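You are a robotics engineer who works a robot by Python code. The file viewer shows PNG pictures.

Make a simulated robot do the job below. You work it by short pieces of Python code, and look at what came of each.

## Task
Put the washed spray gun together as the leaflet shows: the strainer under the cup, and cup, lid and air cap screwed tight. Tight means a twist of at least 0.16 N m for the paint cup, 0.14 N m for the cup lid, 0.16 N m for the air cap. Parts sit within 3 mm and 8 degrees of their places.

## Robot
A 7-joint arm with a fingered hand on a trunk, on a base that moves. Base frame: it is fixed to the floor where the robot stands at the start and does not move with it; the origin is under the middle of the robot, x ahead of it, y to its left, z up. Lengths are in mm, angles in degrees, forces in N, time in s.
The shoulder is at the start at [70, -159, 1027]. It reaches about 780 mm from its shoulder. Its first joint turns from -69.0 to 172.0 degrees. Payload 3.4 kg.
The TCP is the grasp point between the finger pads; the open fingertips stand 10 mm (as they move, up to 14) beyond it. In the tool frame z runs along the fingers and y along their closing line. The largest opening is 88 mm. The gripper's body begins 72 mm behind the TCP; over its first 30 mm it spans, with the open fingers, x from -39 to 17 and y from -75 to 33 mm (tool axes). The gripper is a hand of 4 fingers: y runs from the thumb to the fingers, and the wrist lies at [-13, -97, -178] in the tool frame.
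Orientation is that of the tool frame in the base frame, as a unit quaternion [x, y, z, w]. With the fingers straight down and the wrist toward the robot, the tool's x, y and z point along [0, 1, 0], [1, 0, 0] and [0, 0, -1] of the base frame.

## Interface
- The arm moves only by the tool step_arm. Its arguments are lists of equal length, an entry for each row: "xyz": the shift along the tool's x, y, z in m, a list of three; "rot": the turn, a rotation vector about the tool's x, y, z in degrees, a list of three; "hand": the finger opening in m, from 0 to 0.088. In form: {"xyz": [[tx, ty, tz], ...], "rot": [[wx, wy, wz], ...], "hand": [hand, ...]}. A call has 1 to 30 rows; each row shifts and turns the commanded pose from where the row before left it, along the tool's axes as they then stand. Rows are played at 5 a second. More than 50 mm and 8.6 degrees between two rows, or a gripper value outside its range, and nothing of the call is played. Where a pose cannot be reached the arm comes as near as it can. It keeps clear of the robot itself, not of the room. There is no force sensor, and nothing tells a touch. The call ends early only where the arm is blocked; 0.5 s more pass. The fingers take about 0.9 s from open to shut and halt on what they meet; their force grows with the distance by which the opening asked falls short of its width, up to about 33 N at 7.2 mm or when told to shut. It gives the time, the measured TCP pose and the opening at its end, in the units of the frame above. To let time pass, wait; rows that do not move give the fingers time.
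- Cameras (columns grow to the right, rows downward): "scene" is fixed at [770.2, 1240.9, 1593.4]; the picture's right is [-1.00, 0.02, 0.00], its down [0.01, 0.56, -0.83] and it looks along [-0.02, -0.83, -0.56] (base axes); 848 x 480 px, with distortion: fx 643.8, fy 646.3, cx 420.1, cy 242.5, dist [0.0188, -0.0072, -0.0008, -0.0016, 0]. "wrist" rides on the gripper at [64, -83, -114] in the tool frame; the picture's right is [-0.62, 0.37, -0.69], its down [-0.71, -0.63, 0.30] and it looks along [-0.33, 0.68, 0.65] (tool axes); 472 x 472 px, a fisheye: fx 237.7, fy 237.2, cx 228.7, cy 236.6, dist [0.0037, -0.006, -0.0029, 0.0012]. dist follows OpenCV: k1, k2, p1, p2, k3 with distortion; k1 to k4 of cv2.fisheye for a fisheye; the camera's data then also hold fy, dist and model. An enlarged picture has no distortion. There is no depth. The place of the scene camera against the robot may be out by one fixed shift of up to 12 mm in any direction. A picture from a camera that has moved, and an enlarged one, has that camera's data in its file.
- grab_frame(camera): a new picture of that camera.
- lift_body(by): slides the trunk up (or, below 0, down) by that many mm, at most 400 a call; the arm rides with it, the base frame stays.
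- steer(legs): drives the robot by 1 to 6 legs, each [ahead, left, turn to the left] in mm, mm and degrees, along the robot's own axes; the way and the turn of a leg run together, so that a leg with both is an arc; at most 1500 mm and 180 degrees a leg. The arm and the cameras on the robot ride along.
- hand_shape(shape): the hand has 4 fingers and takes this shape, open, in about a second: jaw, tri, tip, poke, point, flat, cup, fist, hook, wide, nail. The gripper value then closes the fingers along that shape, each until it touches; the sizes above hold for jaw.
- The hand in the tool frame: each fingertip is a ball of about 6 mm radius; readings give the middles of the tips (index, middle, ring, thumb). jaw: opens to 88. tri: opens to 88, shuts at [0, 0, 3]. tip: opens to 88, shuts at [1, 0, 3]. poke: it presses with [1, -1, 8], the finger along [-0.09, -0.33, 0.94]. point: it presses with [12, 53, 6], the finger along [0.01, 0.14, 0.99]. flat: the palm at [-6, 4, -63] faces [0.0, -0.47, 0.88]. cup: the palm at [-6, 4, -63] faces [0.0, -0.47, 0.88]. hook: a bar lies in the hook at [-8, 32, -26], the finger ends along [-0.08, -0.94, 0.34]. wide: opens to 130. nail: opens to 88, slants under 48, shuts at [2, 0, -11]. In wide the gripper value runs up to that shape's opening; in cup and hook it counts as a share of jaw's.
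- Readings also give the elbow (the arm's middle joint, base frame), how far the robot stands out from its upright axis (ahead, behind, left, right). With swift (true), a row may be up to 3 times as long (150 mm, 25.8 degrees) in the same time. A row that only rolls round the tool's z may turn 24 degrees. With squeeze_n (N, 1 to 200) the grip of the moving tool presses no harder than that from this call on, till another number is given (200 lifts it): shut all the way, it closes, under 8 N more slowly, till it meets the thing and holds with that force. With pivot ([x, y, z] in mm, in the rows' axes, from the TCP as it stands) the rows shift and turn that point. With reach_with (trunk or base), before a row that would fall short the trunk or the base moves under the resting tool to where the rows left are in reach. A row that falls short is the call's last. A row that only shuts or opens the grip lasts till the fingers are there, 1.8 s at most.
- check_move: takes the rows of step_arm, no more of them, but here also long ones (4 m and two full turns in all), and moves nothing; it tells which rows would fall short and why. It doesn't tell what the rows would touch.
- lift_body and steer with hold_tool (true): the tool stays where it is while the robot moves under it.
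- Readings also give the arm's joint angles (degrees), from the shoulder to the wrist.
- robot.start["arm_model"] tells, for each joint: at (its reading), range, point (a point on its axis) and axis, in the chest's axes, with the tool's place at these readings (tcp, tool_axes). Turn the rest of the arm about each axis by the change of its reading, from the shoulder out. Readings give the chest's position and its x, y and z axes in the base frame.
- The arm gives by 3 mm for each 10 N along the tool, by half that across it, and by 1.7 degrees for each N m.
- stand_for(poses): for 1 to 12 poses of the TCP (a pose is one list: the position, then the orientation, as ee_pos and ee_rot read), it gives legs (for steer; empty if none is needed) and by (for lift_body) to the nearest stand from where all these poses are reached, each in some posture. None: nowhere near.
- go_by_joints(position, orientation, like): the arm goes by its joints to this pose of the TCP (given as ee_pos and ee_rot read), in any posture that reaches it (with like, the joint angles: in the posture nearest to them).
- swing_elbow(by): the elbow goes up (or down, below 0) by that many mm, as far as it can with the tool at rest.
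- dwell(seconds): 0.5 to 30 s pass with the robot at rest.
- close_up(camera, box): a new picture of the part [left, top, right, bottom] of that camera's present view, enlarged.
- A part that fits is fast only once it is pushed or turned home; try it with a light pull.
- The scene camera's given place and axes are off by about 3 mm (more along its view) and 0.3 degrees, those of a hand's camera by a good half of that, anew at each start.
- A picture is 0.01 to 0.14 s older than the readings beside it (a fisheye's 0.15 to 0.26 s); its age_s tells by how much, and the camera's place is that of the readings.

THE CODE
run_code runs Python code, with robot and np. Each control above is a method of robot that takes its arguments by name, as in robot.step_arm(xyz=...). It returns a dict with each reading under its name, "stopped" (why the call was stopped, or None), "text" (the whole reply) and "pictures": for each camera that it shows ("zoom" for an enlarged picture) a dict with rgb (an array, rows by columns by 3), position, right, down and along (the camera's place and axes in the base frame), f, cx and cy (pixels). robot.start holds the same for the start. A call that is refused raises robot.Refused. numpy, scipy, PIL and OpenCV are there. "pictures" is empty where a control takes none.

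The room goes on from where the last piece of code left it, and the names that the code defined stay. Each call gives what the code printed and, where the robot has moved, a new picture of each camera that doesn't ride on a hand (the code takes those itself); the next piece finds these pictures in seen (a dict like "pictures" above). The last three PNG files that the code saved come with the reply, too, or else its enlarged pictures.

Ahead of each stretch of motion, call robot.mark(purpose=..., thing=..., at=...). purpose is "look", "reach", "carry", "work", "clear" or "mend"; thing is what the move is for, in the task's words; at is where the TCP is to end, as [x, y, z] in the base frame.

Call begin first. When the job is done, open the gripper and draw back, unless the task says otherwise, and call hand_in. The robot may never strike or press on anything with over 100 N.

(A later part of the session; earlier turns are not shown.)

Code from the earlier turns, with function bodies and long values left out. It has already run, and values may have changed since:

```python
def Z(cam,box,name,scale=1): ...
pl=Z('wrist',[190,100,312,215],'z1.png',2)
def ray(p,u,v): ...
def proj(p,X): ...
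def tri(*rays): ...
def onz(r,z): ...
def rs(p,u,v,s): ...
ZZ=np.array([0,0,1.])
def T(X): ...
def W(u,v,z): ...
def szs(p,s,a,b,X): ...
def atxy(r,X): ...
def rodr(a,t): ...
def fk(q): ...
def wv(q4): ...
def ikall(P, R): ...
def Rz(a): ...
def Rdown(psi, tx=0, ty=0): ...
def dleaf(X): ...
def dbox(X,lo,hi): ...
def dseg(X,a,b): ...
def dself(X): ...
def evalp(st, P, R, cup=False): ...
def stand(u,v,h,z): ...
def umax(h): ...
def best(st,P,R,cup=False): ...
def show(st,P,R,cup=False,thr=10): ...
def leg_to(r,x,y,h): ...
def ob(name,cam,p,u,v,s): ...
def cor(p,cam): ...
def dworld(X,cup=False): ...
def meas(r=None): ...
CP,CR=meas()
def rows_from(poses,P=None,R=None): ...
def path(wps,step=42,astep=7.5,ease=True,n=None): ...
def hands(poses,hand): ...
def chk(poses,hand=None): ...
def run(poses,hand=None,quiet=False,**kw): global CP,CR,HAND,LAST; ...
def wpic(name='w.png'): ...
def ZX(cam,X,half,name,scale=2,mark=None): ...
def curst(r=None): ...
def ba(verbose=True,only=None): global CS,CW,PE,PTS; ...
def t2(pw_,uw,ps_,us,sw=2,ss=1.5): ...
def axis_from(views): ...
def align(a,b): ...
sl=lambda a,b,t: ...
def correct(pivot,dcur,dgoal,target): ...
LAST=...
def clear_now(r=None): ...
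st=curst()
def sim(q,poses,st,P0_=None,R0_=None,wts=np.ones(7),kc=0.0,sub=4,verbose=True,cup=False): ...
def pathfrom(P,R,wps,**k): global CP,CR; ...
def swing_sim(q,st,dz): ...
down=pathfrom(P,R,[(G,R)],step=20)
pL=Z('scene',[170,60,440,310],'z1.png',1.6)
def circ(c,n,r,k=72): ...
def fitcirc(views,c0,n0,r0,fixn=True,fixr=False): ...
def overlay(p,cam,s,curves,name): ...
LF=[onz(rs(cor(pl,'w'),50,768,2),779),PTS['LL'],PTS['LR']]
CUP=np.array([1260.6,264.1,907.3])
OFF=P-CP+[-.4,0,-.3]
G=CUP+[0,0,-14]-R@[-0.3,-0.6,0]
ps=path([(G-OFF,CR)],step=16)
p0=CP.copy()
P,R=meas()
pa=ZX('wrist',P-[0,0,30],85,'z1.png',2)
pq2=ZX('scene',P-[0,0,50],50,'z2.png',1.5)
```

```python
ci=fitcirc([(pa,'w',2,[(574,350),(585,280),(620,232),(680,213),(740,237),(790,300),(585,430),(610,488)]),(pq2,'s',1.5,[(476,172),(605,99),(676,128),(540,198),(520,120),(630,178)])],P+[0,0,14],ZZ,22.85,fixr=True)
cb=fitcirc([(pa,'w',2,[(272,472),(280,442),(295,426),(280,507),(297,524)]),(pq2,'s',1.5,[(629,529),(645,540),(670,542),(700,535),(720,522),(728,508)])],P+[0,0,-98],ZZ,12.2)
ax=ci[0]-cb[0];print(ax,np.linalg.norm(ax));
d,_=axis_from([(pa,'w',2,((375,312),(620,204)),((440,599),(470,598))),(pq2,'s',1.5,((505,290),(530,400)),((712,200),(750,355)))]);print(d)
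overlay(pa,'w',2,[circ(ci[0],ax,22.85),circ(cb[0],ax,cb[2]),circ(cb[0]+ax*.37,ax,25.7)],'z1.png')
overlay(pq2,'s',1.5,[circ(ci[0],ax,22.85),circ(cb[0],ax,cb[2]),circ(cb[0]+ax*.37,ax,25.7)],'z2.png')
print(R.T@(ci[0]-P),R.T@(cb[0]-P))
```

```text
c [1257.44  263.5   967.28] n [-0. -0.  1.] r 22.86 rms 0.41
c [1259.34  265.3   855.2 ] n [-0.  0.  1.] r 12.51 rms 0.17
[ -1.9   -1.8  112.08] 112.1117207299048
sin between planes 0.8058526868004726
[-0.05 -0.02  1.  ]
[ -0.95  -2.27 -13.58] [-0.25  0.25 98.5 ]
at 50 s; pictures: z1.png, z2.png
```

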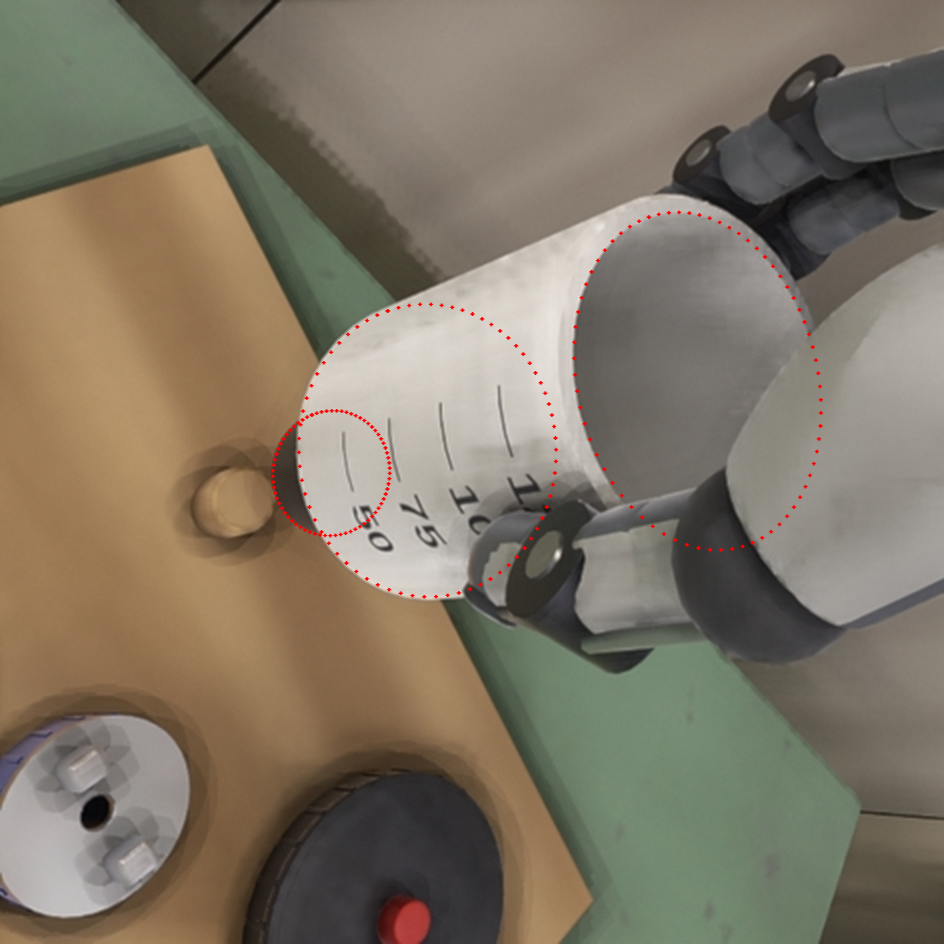

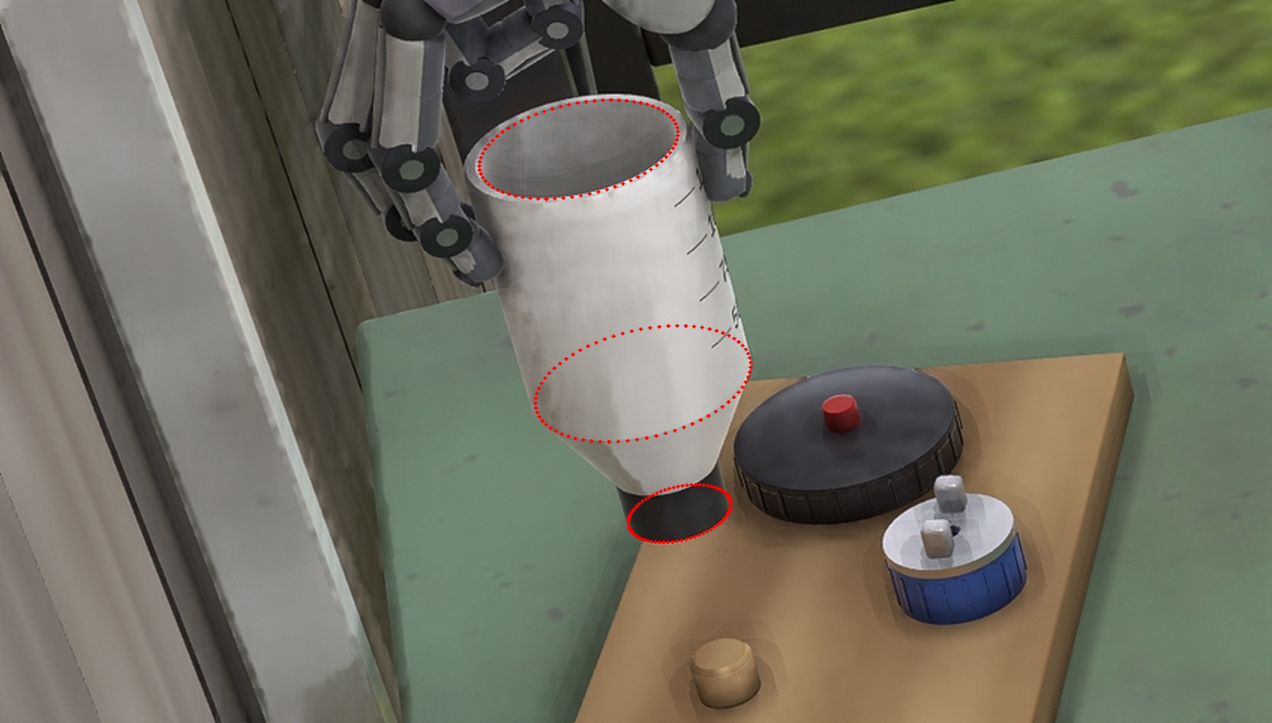

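```python
cT=R.T@(ci[0]-P);cB=R.T@(cb[0]-P);cA=(cB-cT)/np.linalg.norm(cB-cT)
def Rcup(psi): return Rdown(psi)@align(cA,[0,0,1])
IN=np.array([738.1,505.4,995.7]);OFF=np.array([2.0,1.6,2.2])
R1=Rcup(118);tgt=IN+[0,0,26]-R1@cB;print(tgt)
ps=path([([1195,330,1045],Rcup(38)),([1010,470,1140],Rcup(72)),([810,510,1155],Rcup(107)),(tgt-OFF,R1)],step=42)
o=sim(LAST['joint angles'],ps,st,verbose=4);c=chk(ps)
if c['text'].startswith('every'):
    run(ps);print(LAST['fingertips'])
    P,R=meas()
    pa=ZX('wrist',P-[0,0,45],85,'z1.png',2)
    pq2=ZX('scene',P-[0,0,65],75,'z2.png',1.5)
    pq3=ZX('scene',IN+[0,0,18],28,'z3.png',1.5)
```

```text
[ 736.42  506.73 1120.18]
[ 132.  108.   49.   98.   56.   61. -140.] [1015.  -34. 1149.] world 103 self 184 err 0.0
[ 136.   94.   55.  107.   67.   74. -140.] [1040.    9. 1195.] world 166 self 188 err 0.0
[ 136.   75.   57.  110.   83.   69. -142.] [1047.   76. 1264.] world 217 self 181 err 0.0
[ 133.   57.   65.  111.   98.   61. -151.] [1028.  144. 1315.] world 237 self 162 err 0.0
[ 126.   42.   69.  117.   99.   50. -152.] [ 997.  213. 1331.] world 239 self 138 err 0.0
[ 126.   40.   69.  118.   98.   49. -151.] [ 993.  220. 1331.] world 238 self 135 err 0.0
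18 every row is in reach
fingertips at the last pose, as now bent (base frame): [[716.0, 526.0, 1116.0], [728.0, 534.0, 1116.0], [755.0, 513.0, 1175.0], [750.0, 479.0, 1118.0]]
t 55.1 pos [ 736.   506.2 1119.6] err [1.58 1.07 1.62] rot err [ 0.16 -0.11 -0.09] w 44.2 q [126.6, 40.2, 68.2, 117.6, 99.0, 48.3, -151.7] elbow [991.9, 219.3, 1334.4] chest z 1204.6  {"joints allow a turn about the tool's z of": [360.0, -10.0]}
[[8.0, 26.1, 3.7], [-7.7, 26.8, 3.5], [-21.3, -3.7, -54.5], [0.1, -30.6, 2.8]]
at 55 s; pictures: scene, z1.png, z2.png, z3.png
```

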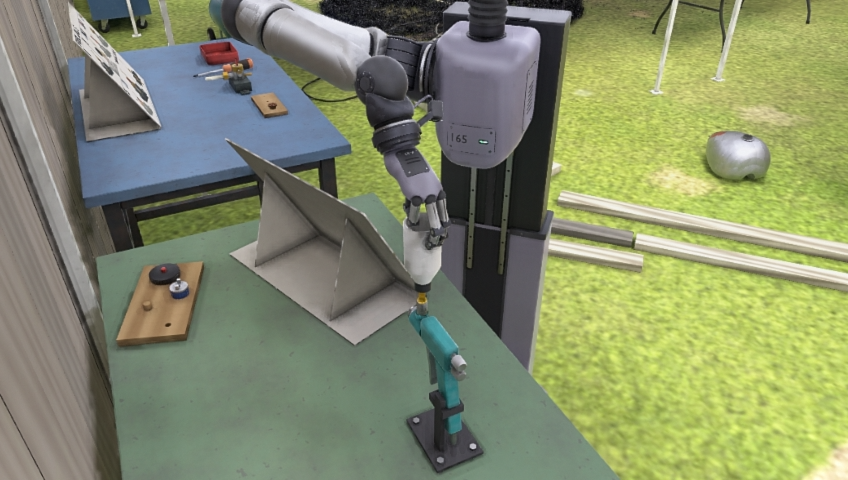

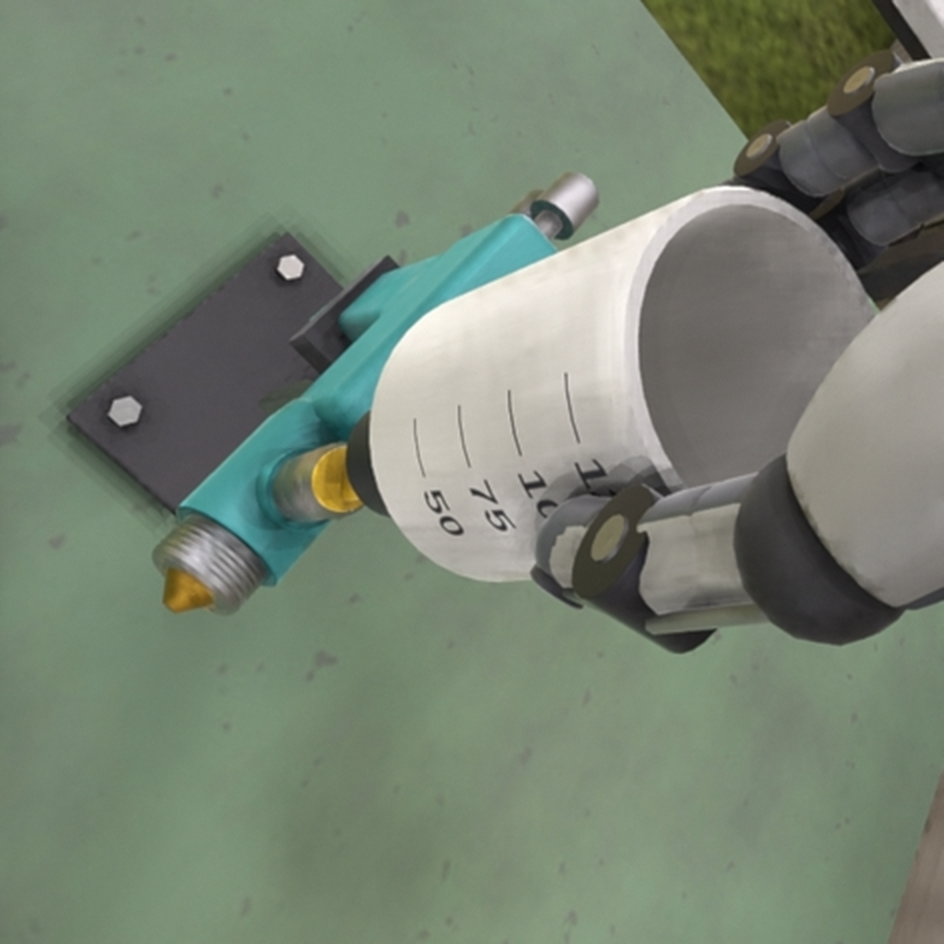

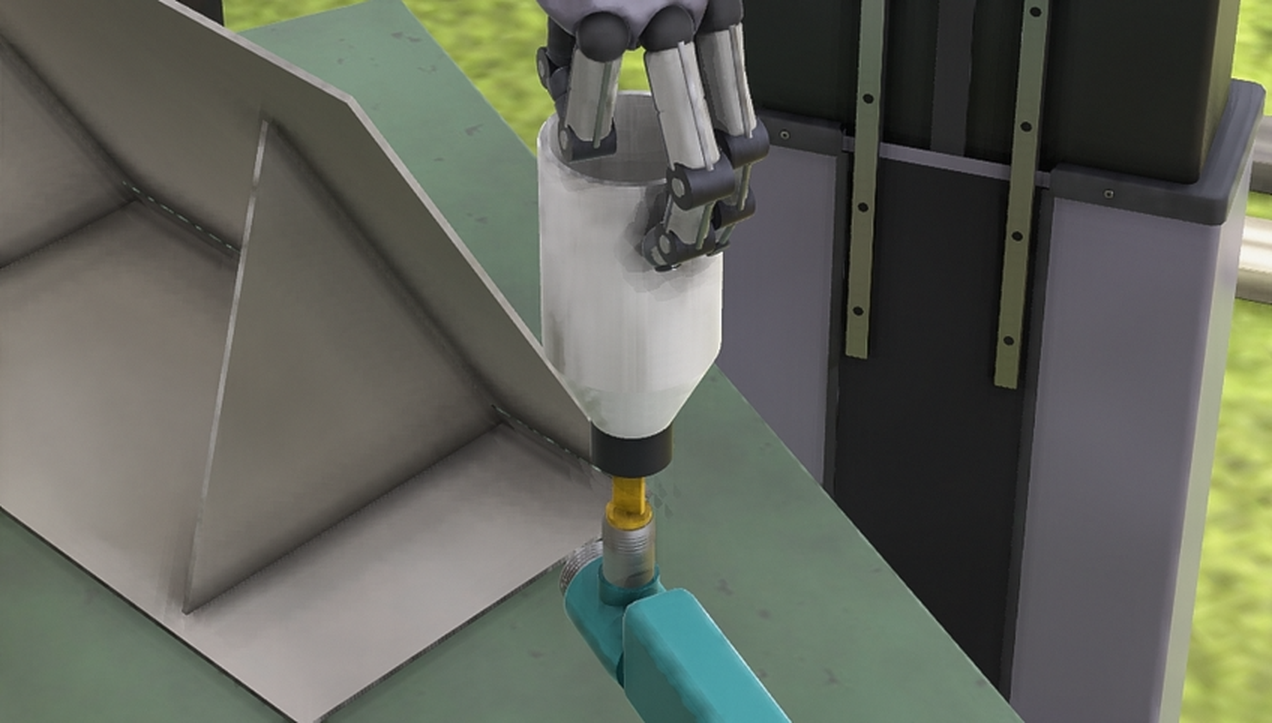

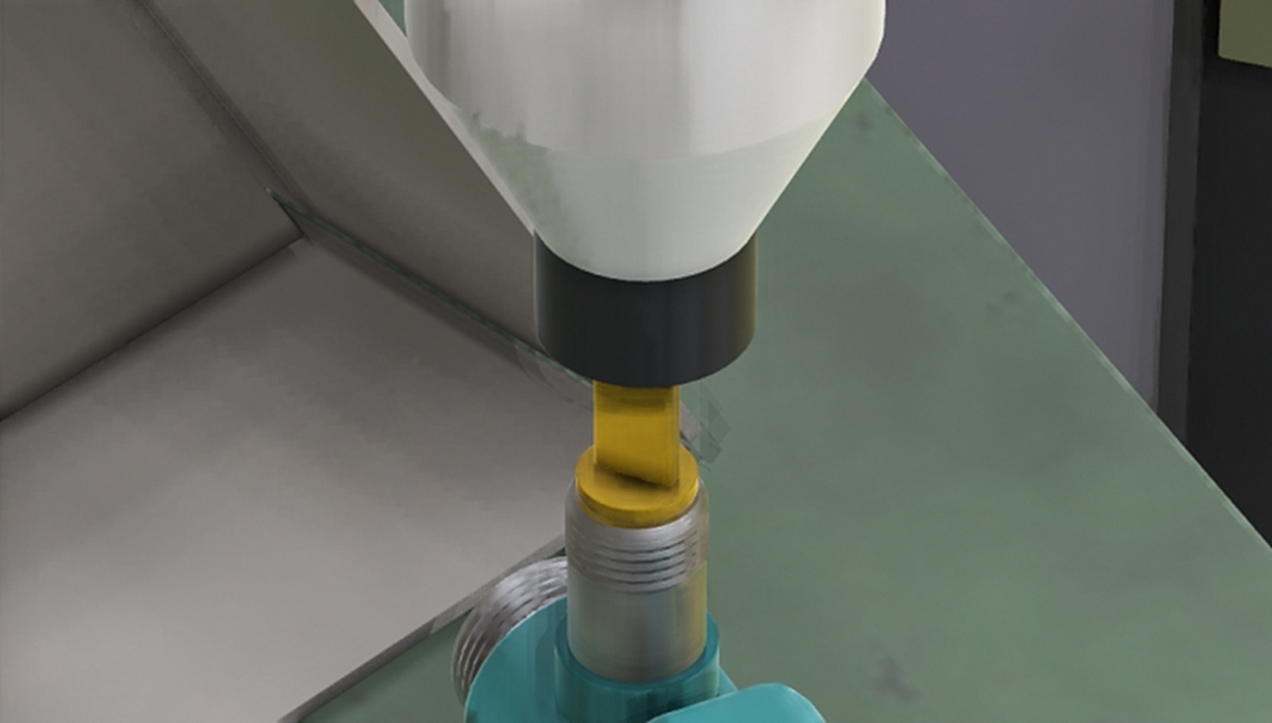

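```python
pa2=ZX('wrist',IN+[5,-10,0],40,'z1.png',2)
```

```text
at 55 s; pictures: z1.png
```

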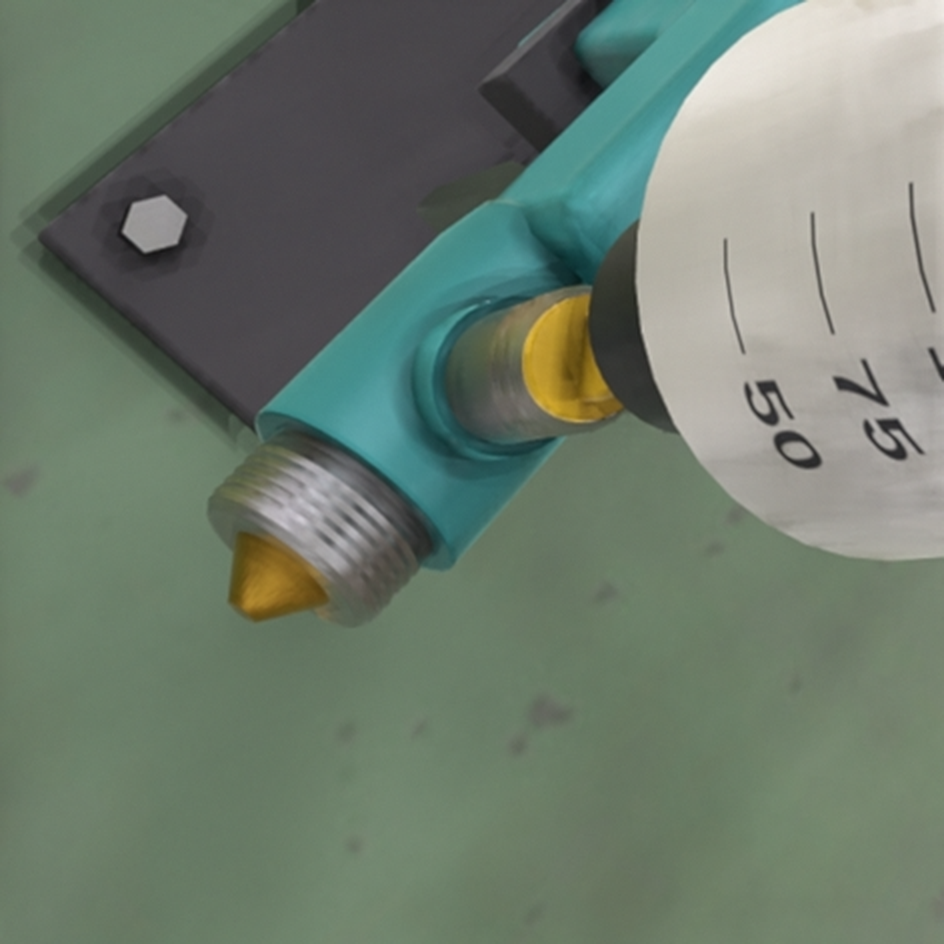

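```python
pNoz=pa2
cb=fitcirc([(pa2,'w',2,[(589,320),(594,281),(610,248),(634,223),(594,356),(612,392),(640,420),(668,432)]),(pq3,'s',1.5,[(538,334),(556,362),(595,381),(645,388),(700,378),(735,361),(754,332)])],IN+[0,0,26],ZZ,12.3)
co=fitcirc([(pa2,'w',2,[(523,358),(530,328),(555,301),(530,390),(552,414),(582,422)]),(pq3,'s',1.5,[(576,485),(590,511),(637,528),(684,512),(699,485)])],IN,ZZ,7)
ci=fitcirc([(pa,'w',2,[(638,340),(650,272),(685,222),(742,203),(800,226),(855,285),(650,420),(680,482)]),(pq2,'s',1.5,[(630,183),(600,178),(630,94)])],P+[0,0,14],ZZ,22.85,fixr=True)
ax=ci[0]-cb[0];print(ax,np.linalg.norm(ax),R.T@(ci[0]-P),R.T@(cb[0]-P))
print('scene silhouettes',[onz(rs(cor(pq2,'s'),(a+b)/2,v,1.5),z) for a,b,v,z in [(540,722,300,1080),(541,720,345,1063)]])
overlay(pa,'w',2,[circ(ci[0],ax,22.85),circ(cb[0],ax,cb[2]),circ(cb[0]+ax*.37,ax,25.7),circ(co[0],ZZ,co[2])],'z1.png')
overlay(pq2,'s',1.5,[circ(ci[0],ax,25.7),circ(cb[0],ax,cb[2]),circ(cb[0]+ax*.37,ax,25.7),circ(co[0],ZZ,co[2])],'z2.png')
```

```text
c [ 737.78  505.95 1020.39] n [-0.  0.  1.] r 12.5 rms 0.45
c [738.62 503.71 994.35] n [-0.  0.  1.] r 7.17 rms 0.53
c [ 738.06  505.57 1132.73] n [ 0. -0.  1.] r 22.87 rms 0.38
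[  0.28  -0.38 112.34] 112.33685844475661 [ -1.65  -1.79 -13.08] [-0.53  1.01 99.22]
scene silhouettes [array([ 737.44,  510.61, 1080.  ]), array([ 737.56,  509.42, 1063.  ])]
at 55 s; pictures: z1.png, z2.png
```

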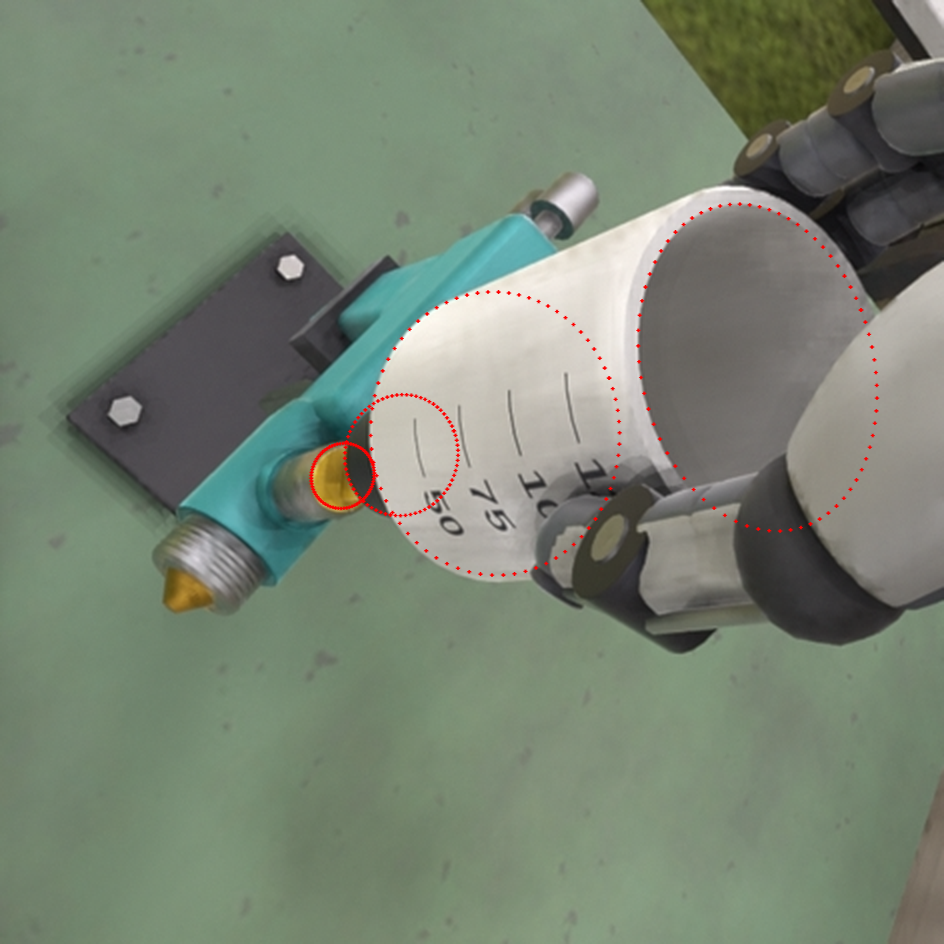

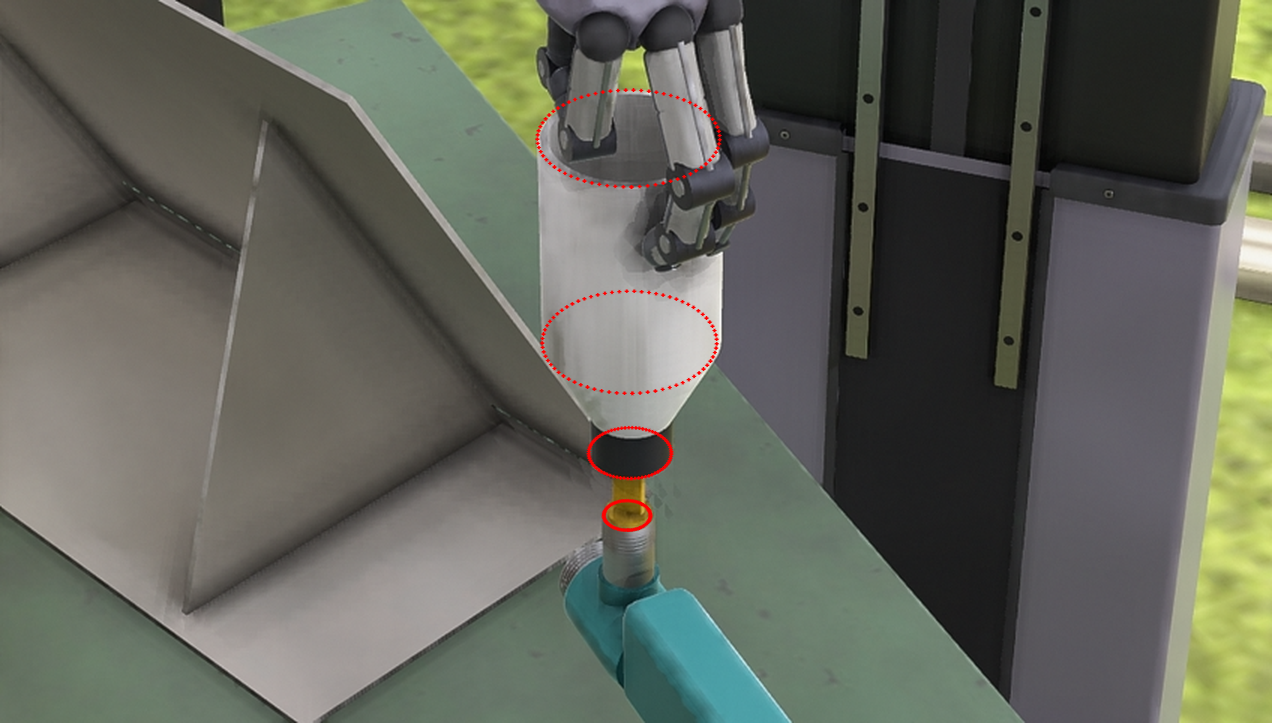

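```python
p0=CP+[0.9,-1.8,0]
run([(p0+[0,0,-z],CR) for z in (2,7,13,18,20)]);print(LAST['fingertips'])
P,R=meas()
pa2=ZX('wrist',IN+[2,-5,0],40,'z1.png',2)
pq3=ZX('scene',IN+[0,0,5],25,'z3.png',1.5)
```

```text
t 56.4 pos [ 734.8  505.3 1099.3] err [-0.52  1.97  1.32] rot err [ 0.16 -0.11 -0.09] w 44.2 q [125.3, 40.5, 66.2, 119.5, 95.2, 46.1, -149.3] elbow [994.2, 219.7, 1330.7] chest z 1204.6  {"joints allow a turn about the tool's z of": [360.0, -10.0]}
[[8.0, 26.1, 3.7], [-7.7, 26.8, 3.5], [-21.3, -3.7, -54.5], [0.1, -30.6, 2.8]]
at 56 s; pictures: scene, z1.png, z3.png
```

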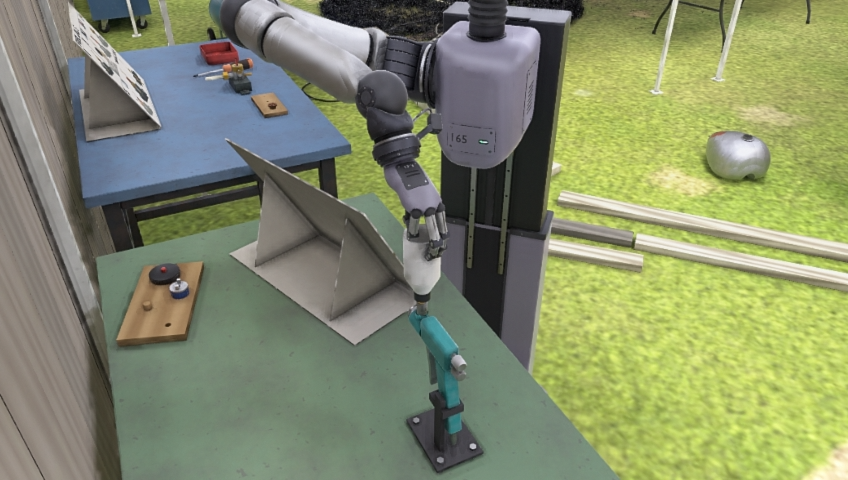

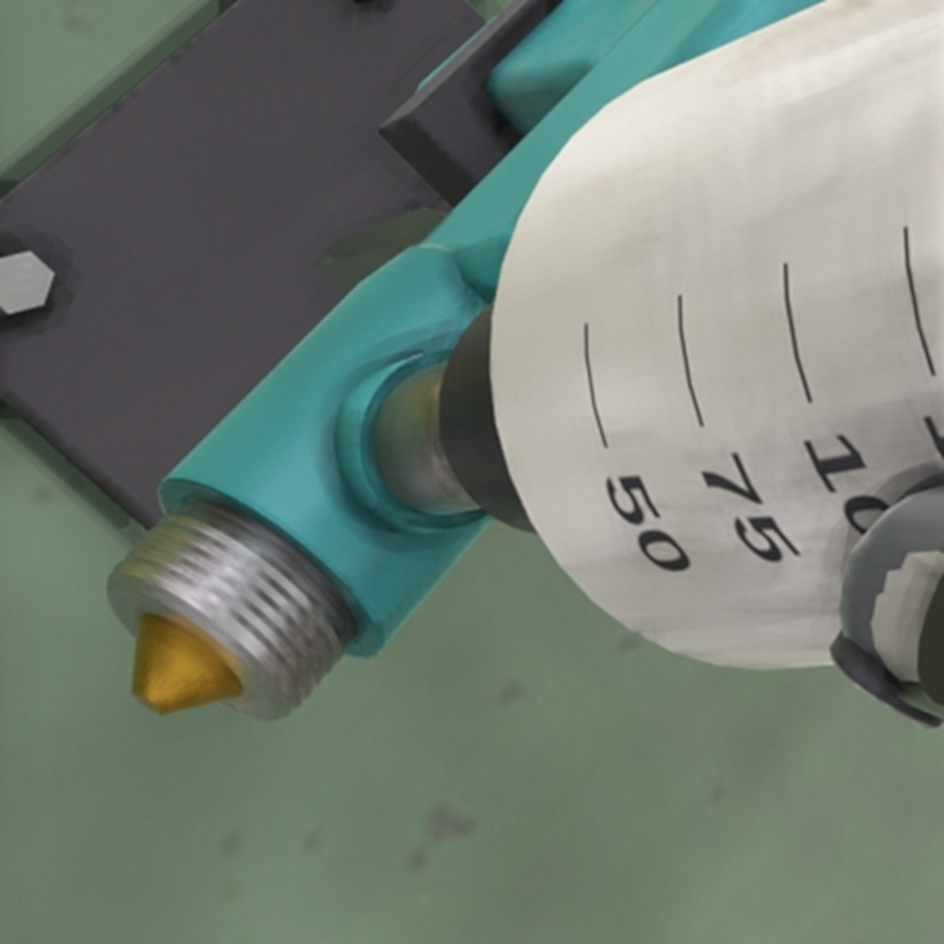

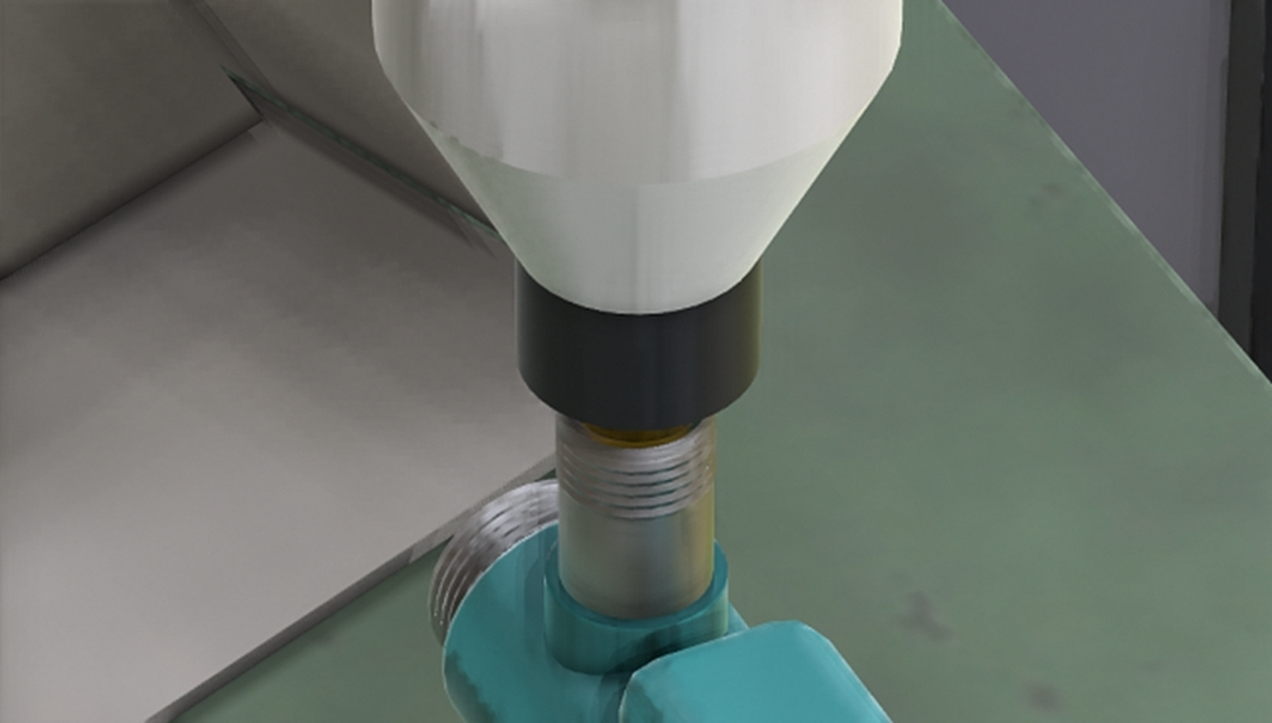

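```python
pNoz2=pa2
cb=fitcirc([(pa2,'w',2,[(439,410),(444,368),(460,335),(490,304),(444,450),(465,490),(497,519),(530,532)]),(pq3,'s',1.5,[(519,366),(530,392),(560,413),(640,429),(715,413),(745,393),(759,366)])],IN+[0,0,5],ZZ,12.3)
cf=fitcirc([(pa2,'w',2,[(374,437),(384,400),(410,377),(385,480),(415,507),(450,515)]),(pq3,'s',1.5,[(560,582),(590,609),(636,618),(690,606),(713,580)])],IN-[0,0,22],ZZ,7.6)
print(cb[0]-cf[0])
overlay(pa2,'w',2,[circ(cb[0],ZZ,cb[2]),circ(cf[0],ZZ,cf[2])],'z1.png')
```

```text
c [738.48 502.92 999.99] n [-0.  0.  1.] r 12.53 rms 0.55
c [739.1  503.86 972.72] n [-0.  0.  1.] r 8.59 rms 0.64
[-0.62 -0.94 27.28]
at 56 s; pictures: z1.png
```

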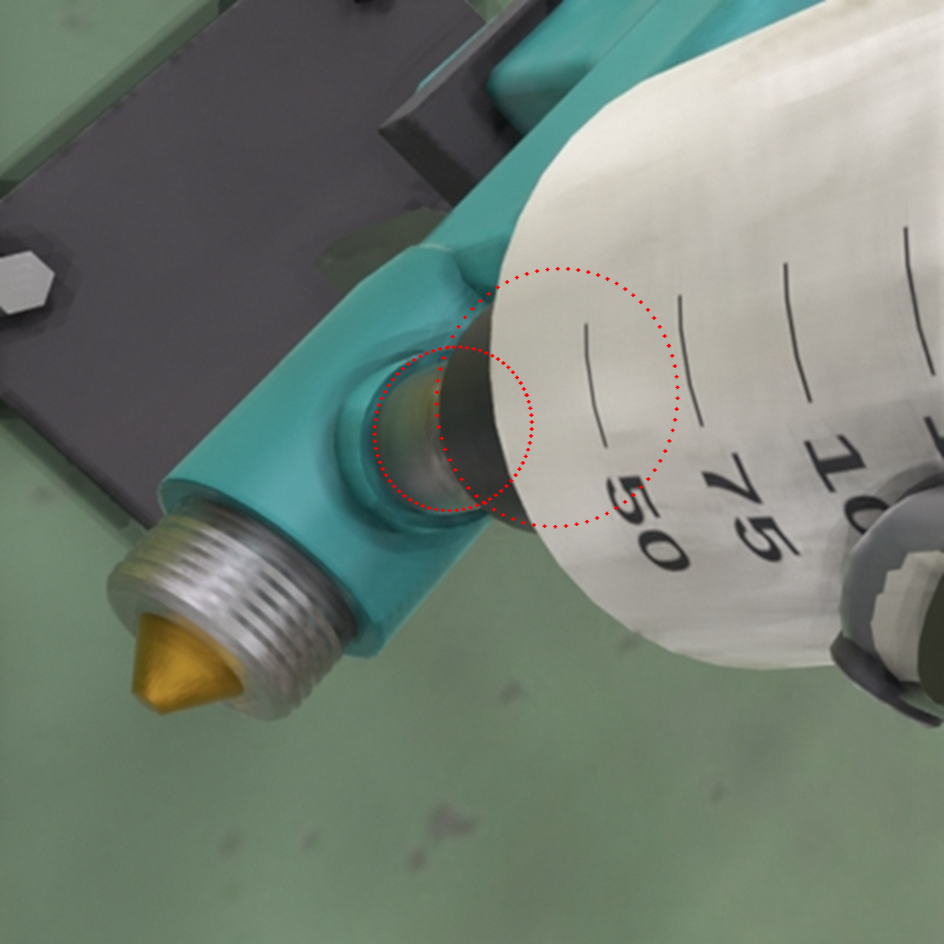

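```python
p0=CP+[0.3,0.4,0]
run([(p0+[0,0,-z],CR) for z in (1,3.5,6,8.5,11)]);print(LAST['fingertips'])
P,R=meas()
BOXN=None
pa2=ZX('wrist',IN+[2,-5,0],40,'z1.png',2)
pq4=ZX('scene',IN+[0,0,5],25,'z3.png',1.5)
```

```text
t 57.6 pos [ 735.5  505.3 1090.6] err [-0.12  1.57  3.62] rot err [ 0.36  0.06 -0.09] w 44.2 q [124.6, 40.3, 65.3, 119.7, 93.3, 44.9, -148.3] elbow [993.7, 224.1, 1327.7] chest z 1204.7  {"joints allow a turn about the tool's z of": [360.0, -10.0]}
[[7.5, 27.1, 3.0], [-7.6, 28.0, 2.9], [-21.3, -3.7, -54.5], [0.1, -30.6, 2.8]]
at 58 s; pictures: scene, z1.png, z3.png
```

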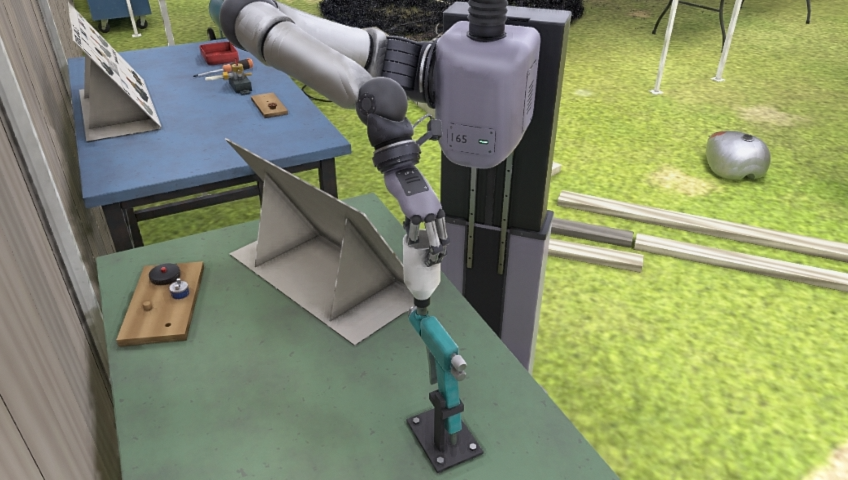

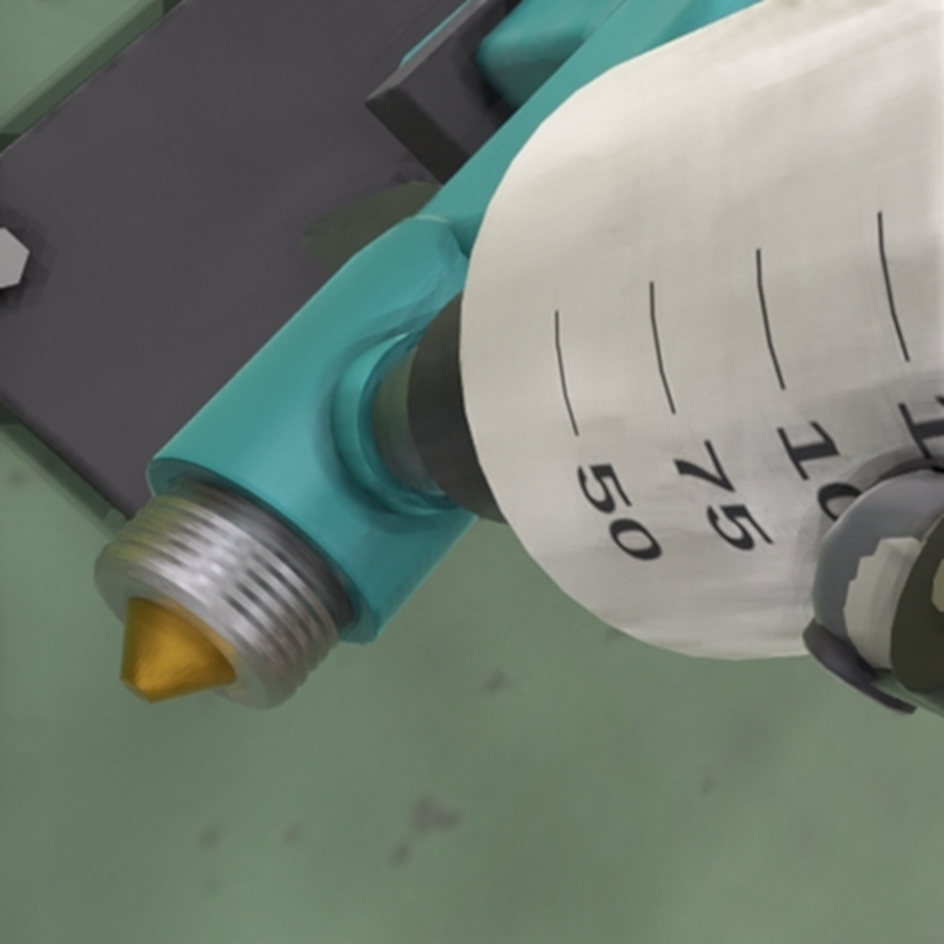

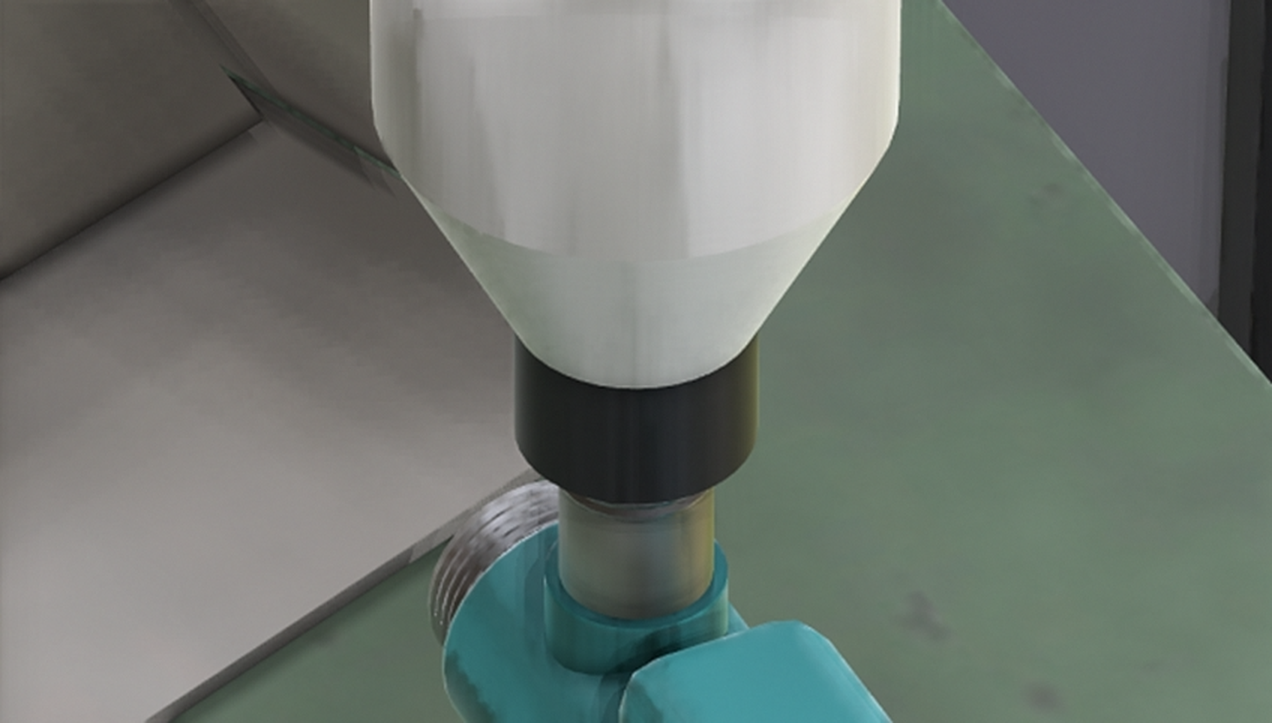

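```python
robot.mark(purpose='work',thing='paint cup',at=[738.,505.,1088.])
def screw(ang,axis,cpt,adv,astep=8.):
    # turn clockwise looking along 'axis' about the line through cpt; advance adv mm along axis
    n=int(np.ceil(abs(ang)/astep));axis=np.array(axis,float);out=[]
    for i in range(1,n+1):
        A=rodr(axis,np.radians(ang*i/n));out.append((cpt+A@(CP-cpt)+axis*adv*i/n,A@CR))
    return out
AXC=CP+CR@[-1.2,-1.3,0]
MB=[150,215,290,355]
def marks(name,box=MB): return Z('wrist',box,name,2)
m0=marks('z2.png')
ps=screw(200,-ZZ,AXC,1.0)
o=sim(LAST['joint angles'],ps,st,verbose=6);c=chk(ps)
if c['text'].startswith('every'):
    run(ps);print(LAST['fingertips'])
    m1=marks('z1.png')
    pq5=ZX('scene',IN+[0,0,5],25,'z3.png',1.5)
```

```text
[ 126.   38.   63.  122.   87.   46. -134.] [ 987.  226. 1335.] world 240 self 132 err 0.0
[132.  23.  62. 121.  83.  70. -77.] [ 927.  261. 1374.] world 259 self 102 err 0.0
[131.   7.  62. 104. 103.  90. -42.] [ 863.  301. 1378.] world 264 self 69 err 0.0
[126.  -1.  58.  83. 126. 104. -12.] [ 832.  328. 1355.] world 255 self 51 err 0.0
[121.  -0.  53.  70. 148. 105.  22.] [ 841.  337. 1336.] world 245 self 54 err 0.0
[121.  -0.  53.  70. 148. 105.  22.] [ 841.  337. 1336.] world 245 self 54 err 0.0
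25 every row is in reach
fingertips at the last pose, as now bent (base frame): [[752.0, 478.0, 1085.0], [737.0, 474.0, 1085.0], [719.0, 503.0, 1144.0], [736.0, 534.0, 1086.0]]
t 63.1 pos [ 740.9  503.9 1089.4] err [2.24 1.88 3.42] rot err [-0.33 -0.24 -0.09] w 43.8 q [123.2, -1.3, 50.0, 68.6, 150.6, 105.9, 20.0] elbow [833.9, 333.2, 1339.1] chest z 1202.4  {"joints allow a turn about the tool's z of": [160.0, -210.0]}
[[7.5, 25.5, 2.8], [-7.6, 28.0, 2.9], [-21.1, -2.7, -54.1], [-0.1, -31.0, 1.3]]
at 63 s; pictures: scene, z2.png, z1.png, z3.png
```

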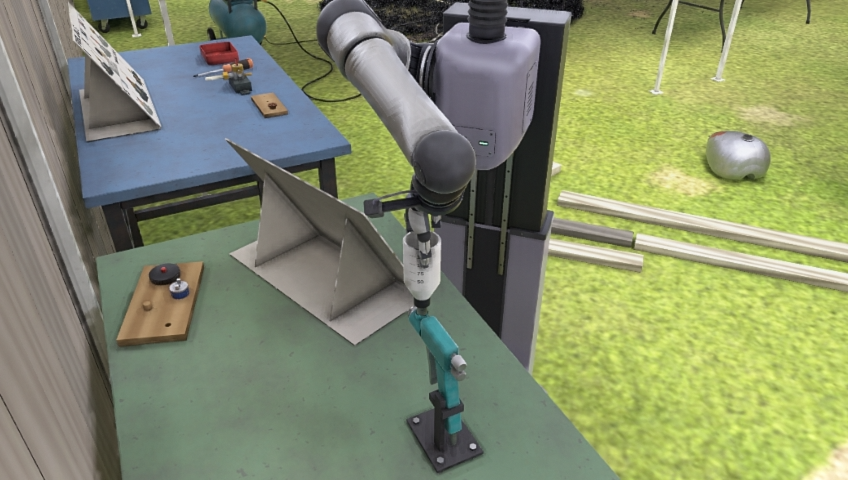

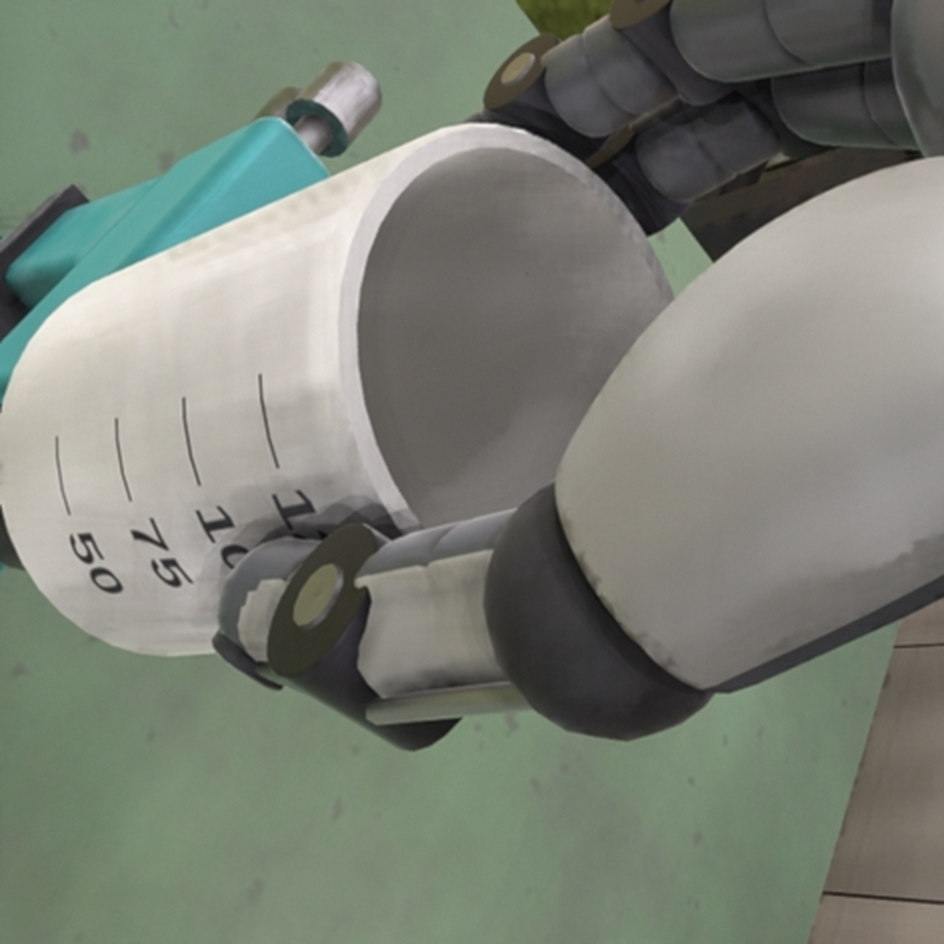

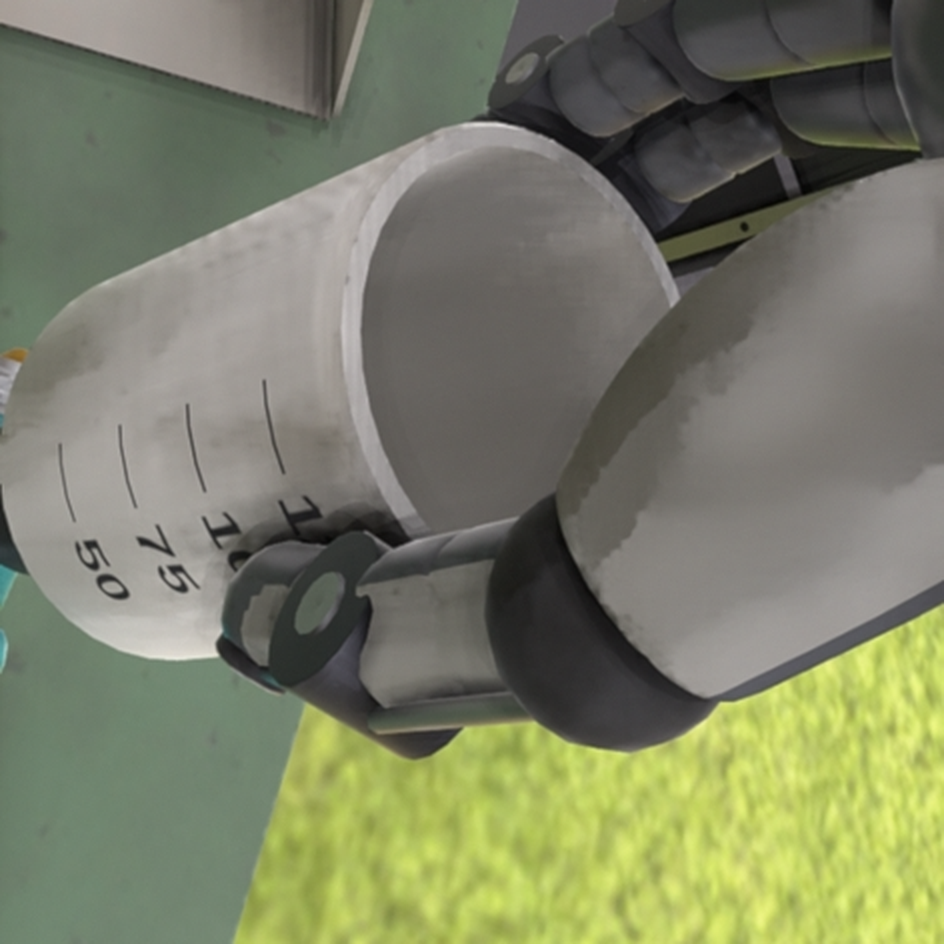

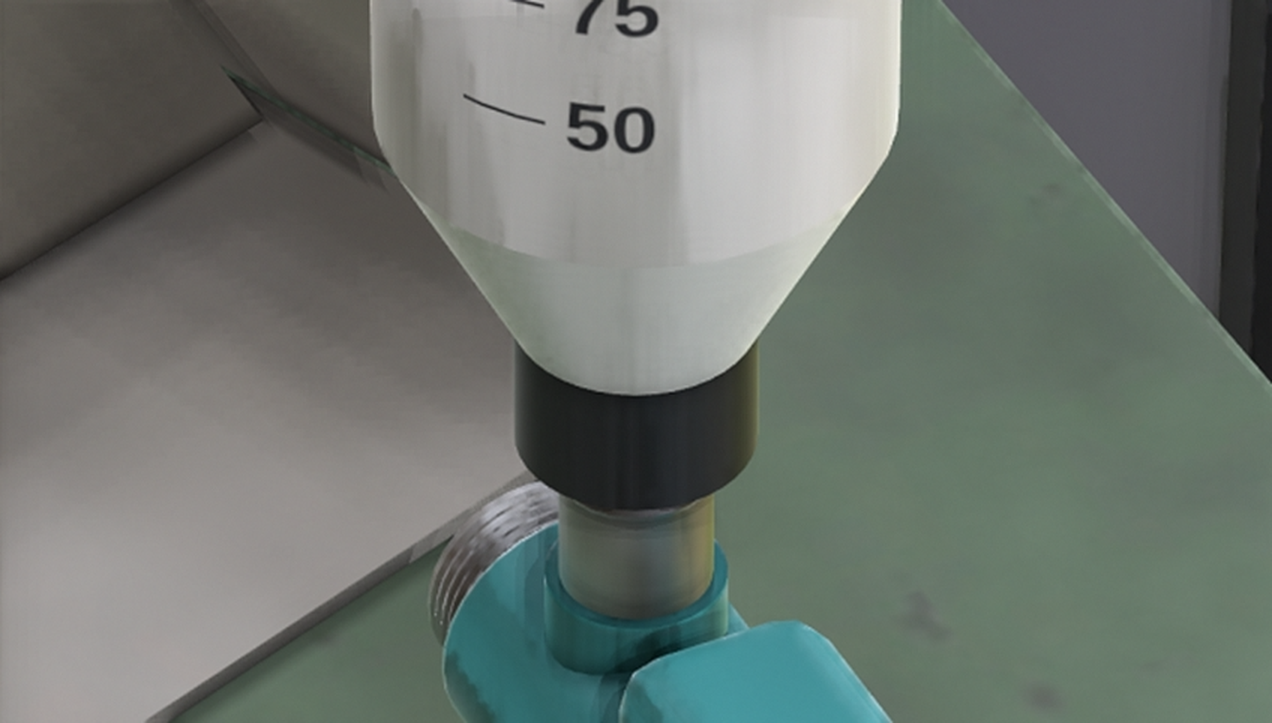

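```python
ps=screw(80,-ZZ,AXC,0.3)
o=sim(LAST['joint angles'],ps,st,verbose=4);c=chk(ps)
if c['text'].startswith('every'):
    run(ps);print(LAST['fingertips'])
    m2=marks('z1.png')
    pq5=ZX('scene',IN+[0,0,5],25,'z3.png',1.5)
```

```text
[123.   0.  50.  69. 154. 103.  27.] [ 842.  335. 1340.] world 247 self 54 err 0.0
[122.   9.  51.  73. 162.  92.  53.] [ 880.  321. 1338.] world 243 self 73 err 0.0
[124.  19.  52.  85. 163.  74.  80.] [ 924.  291. 1342.] world 243 self 96 err 0.0
[125.  22.  51.  88. 164.  69.  86.] [ 933.  282. 1346.] world 244 self 100 err 0.0
10 every row is in reach
fingertips at the last pose, as now bent (base frame): [[716.0, 487.0, 1085.0], [709.0, 500.0, 1085.0], [733.0, 523.0, 1144.0], [767.0, 512.0, 1087.0]]
t 65.7 pos [ 738.5  501.9 1089.7] err [2.08 0.3  4.02] rot err [-0.15 -0.02  0.23] w 43.7 q [112.6, 28.3, 70.7, 87.5, 145.7, 75.3, 98.5] elbow [959.9, 283.8, 1293.7] chest z 1203.6  {"joints allow a turn about the tool's z of": [80.0, -290.0]}
[[7.5, 25.5, 2.8], [-6.1, 26.7, 3.2], [-21.1, -2.7, -54.1], [-1.1, -30.4, 2.1]]
at 66 s; pictures: scene, z1.png, z3.png
```

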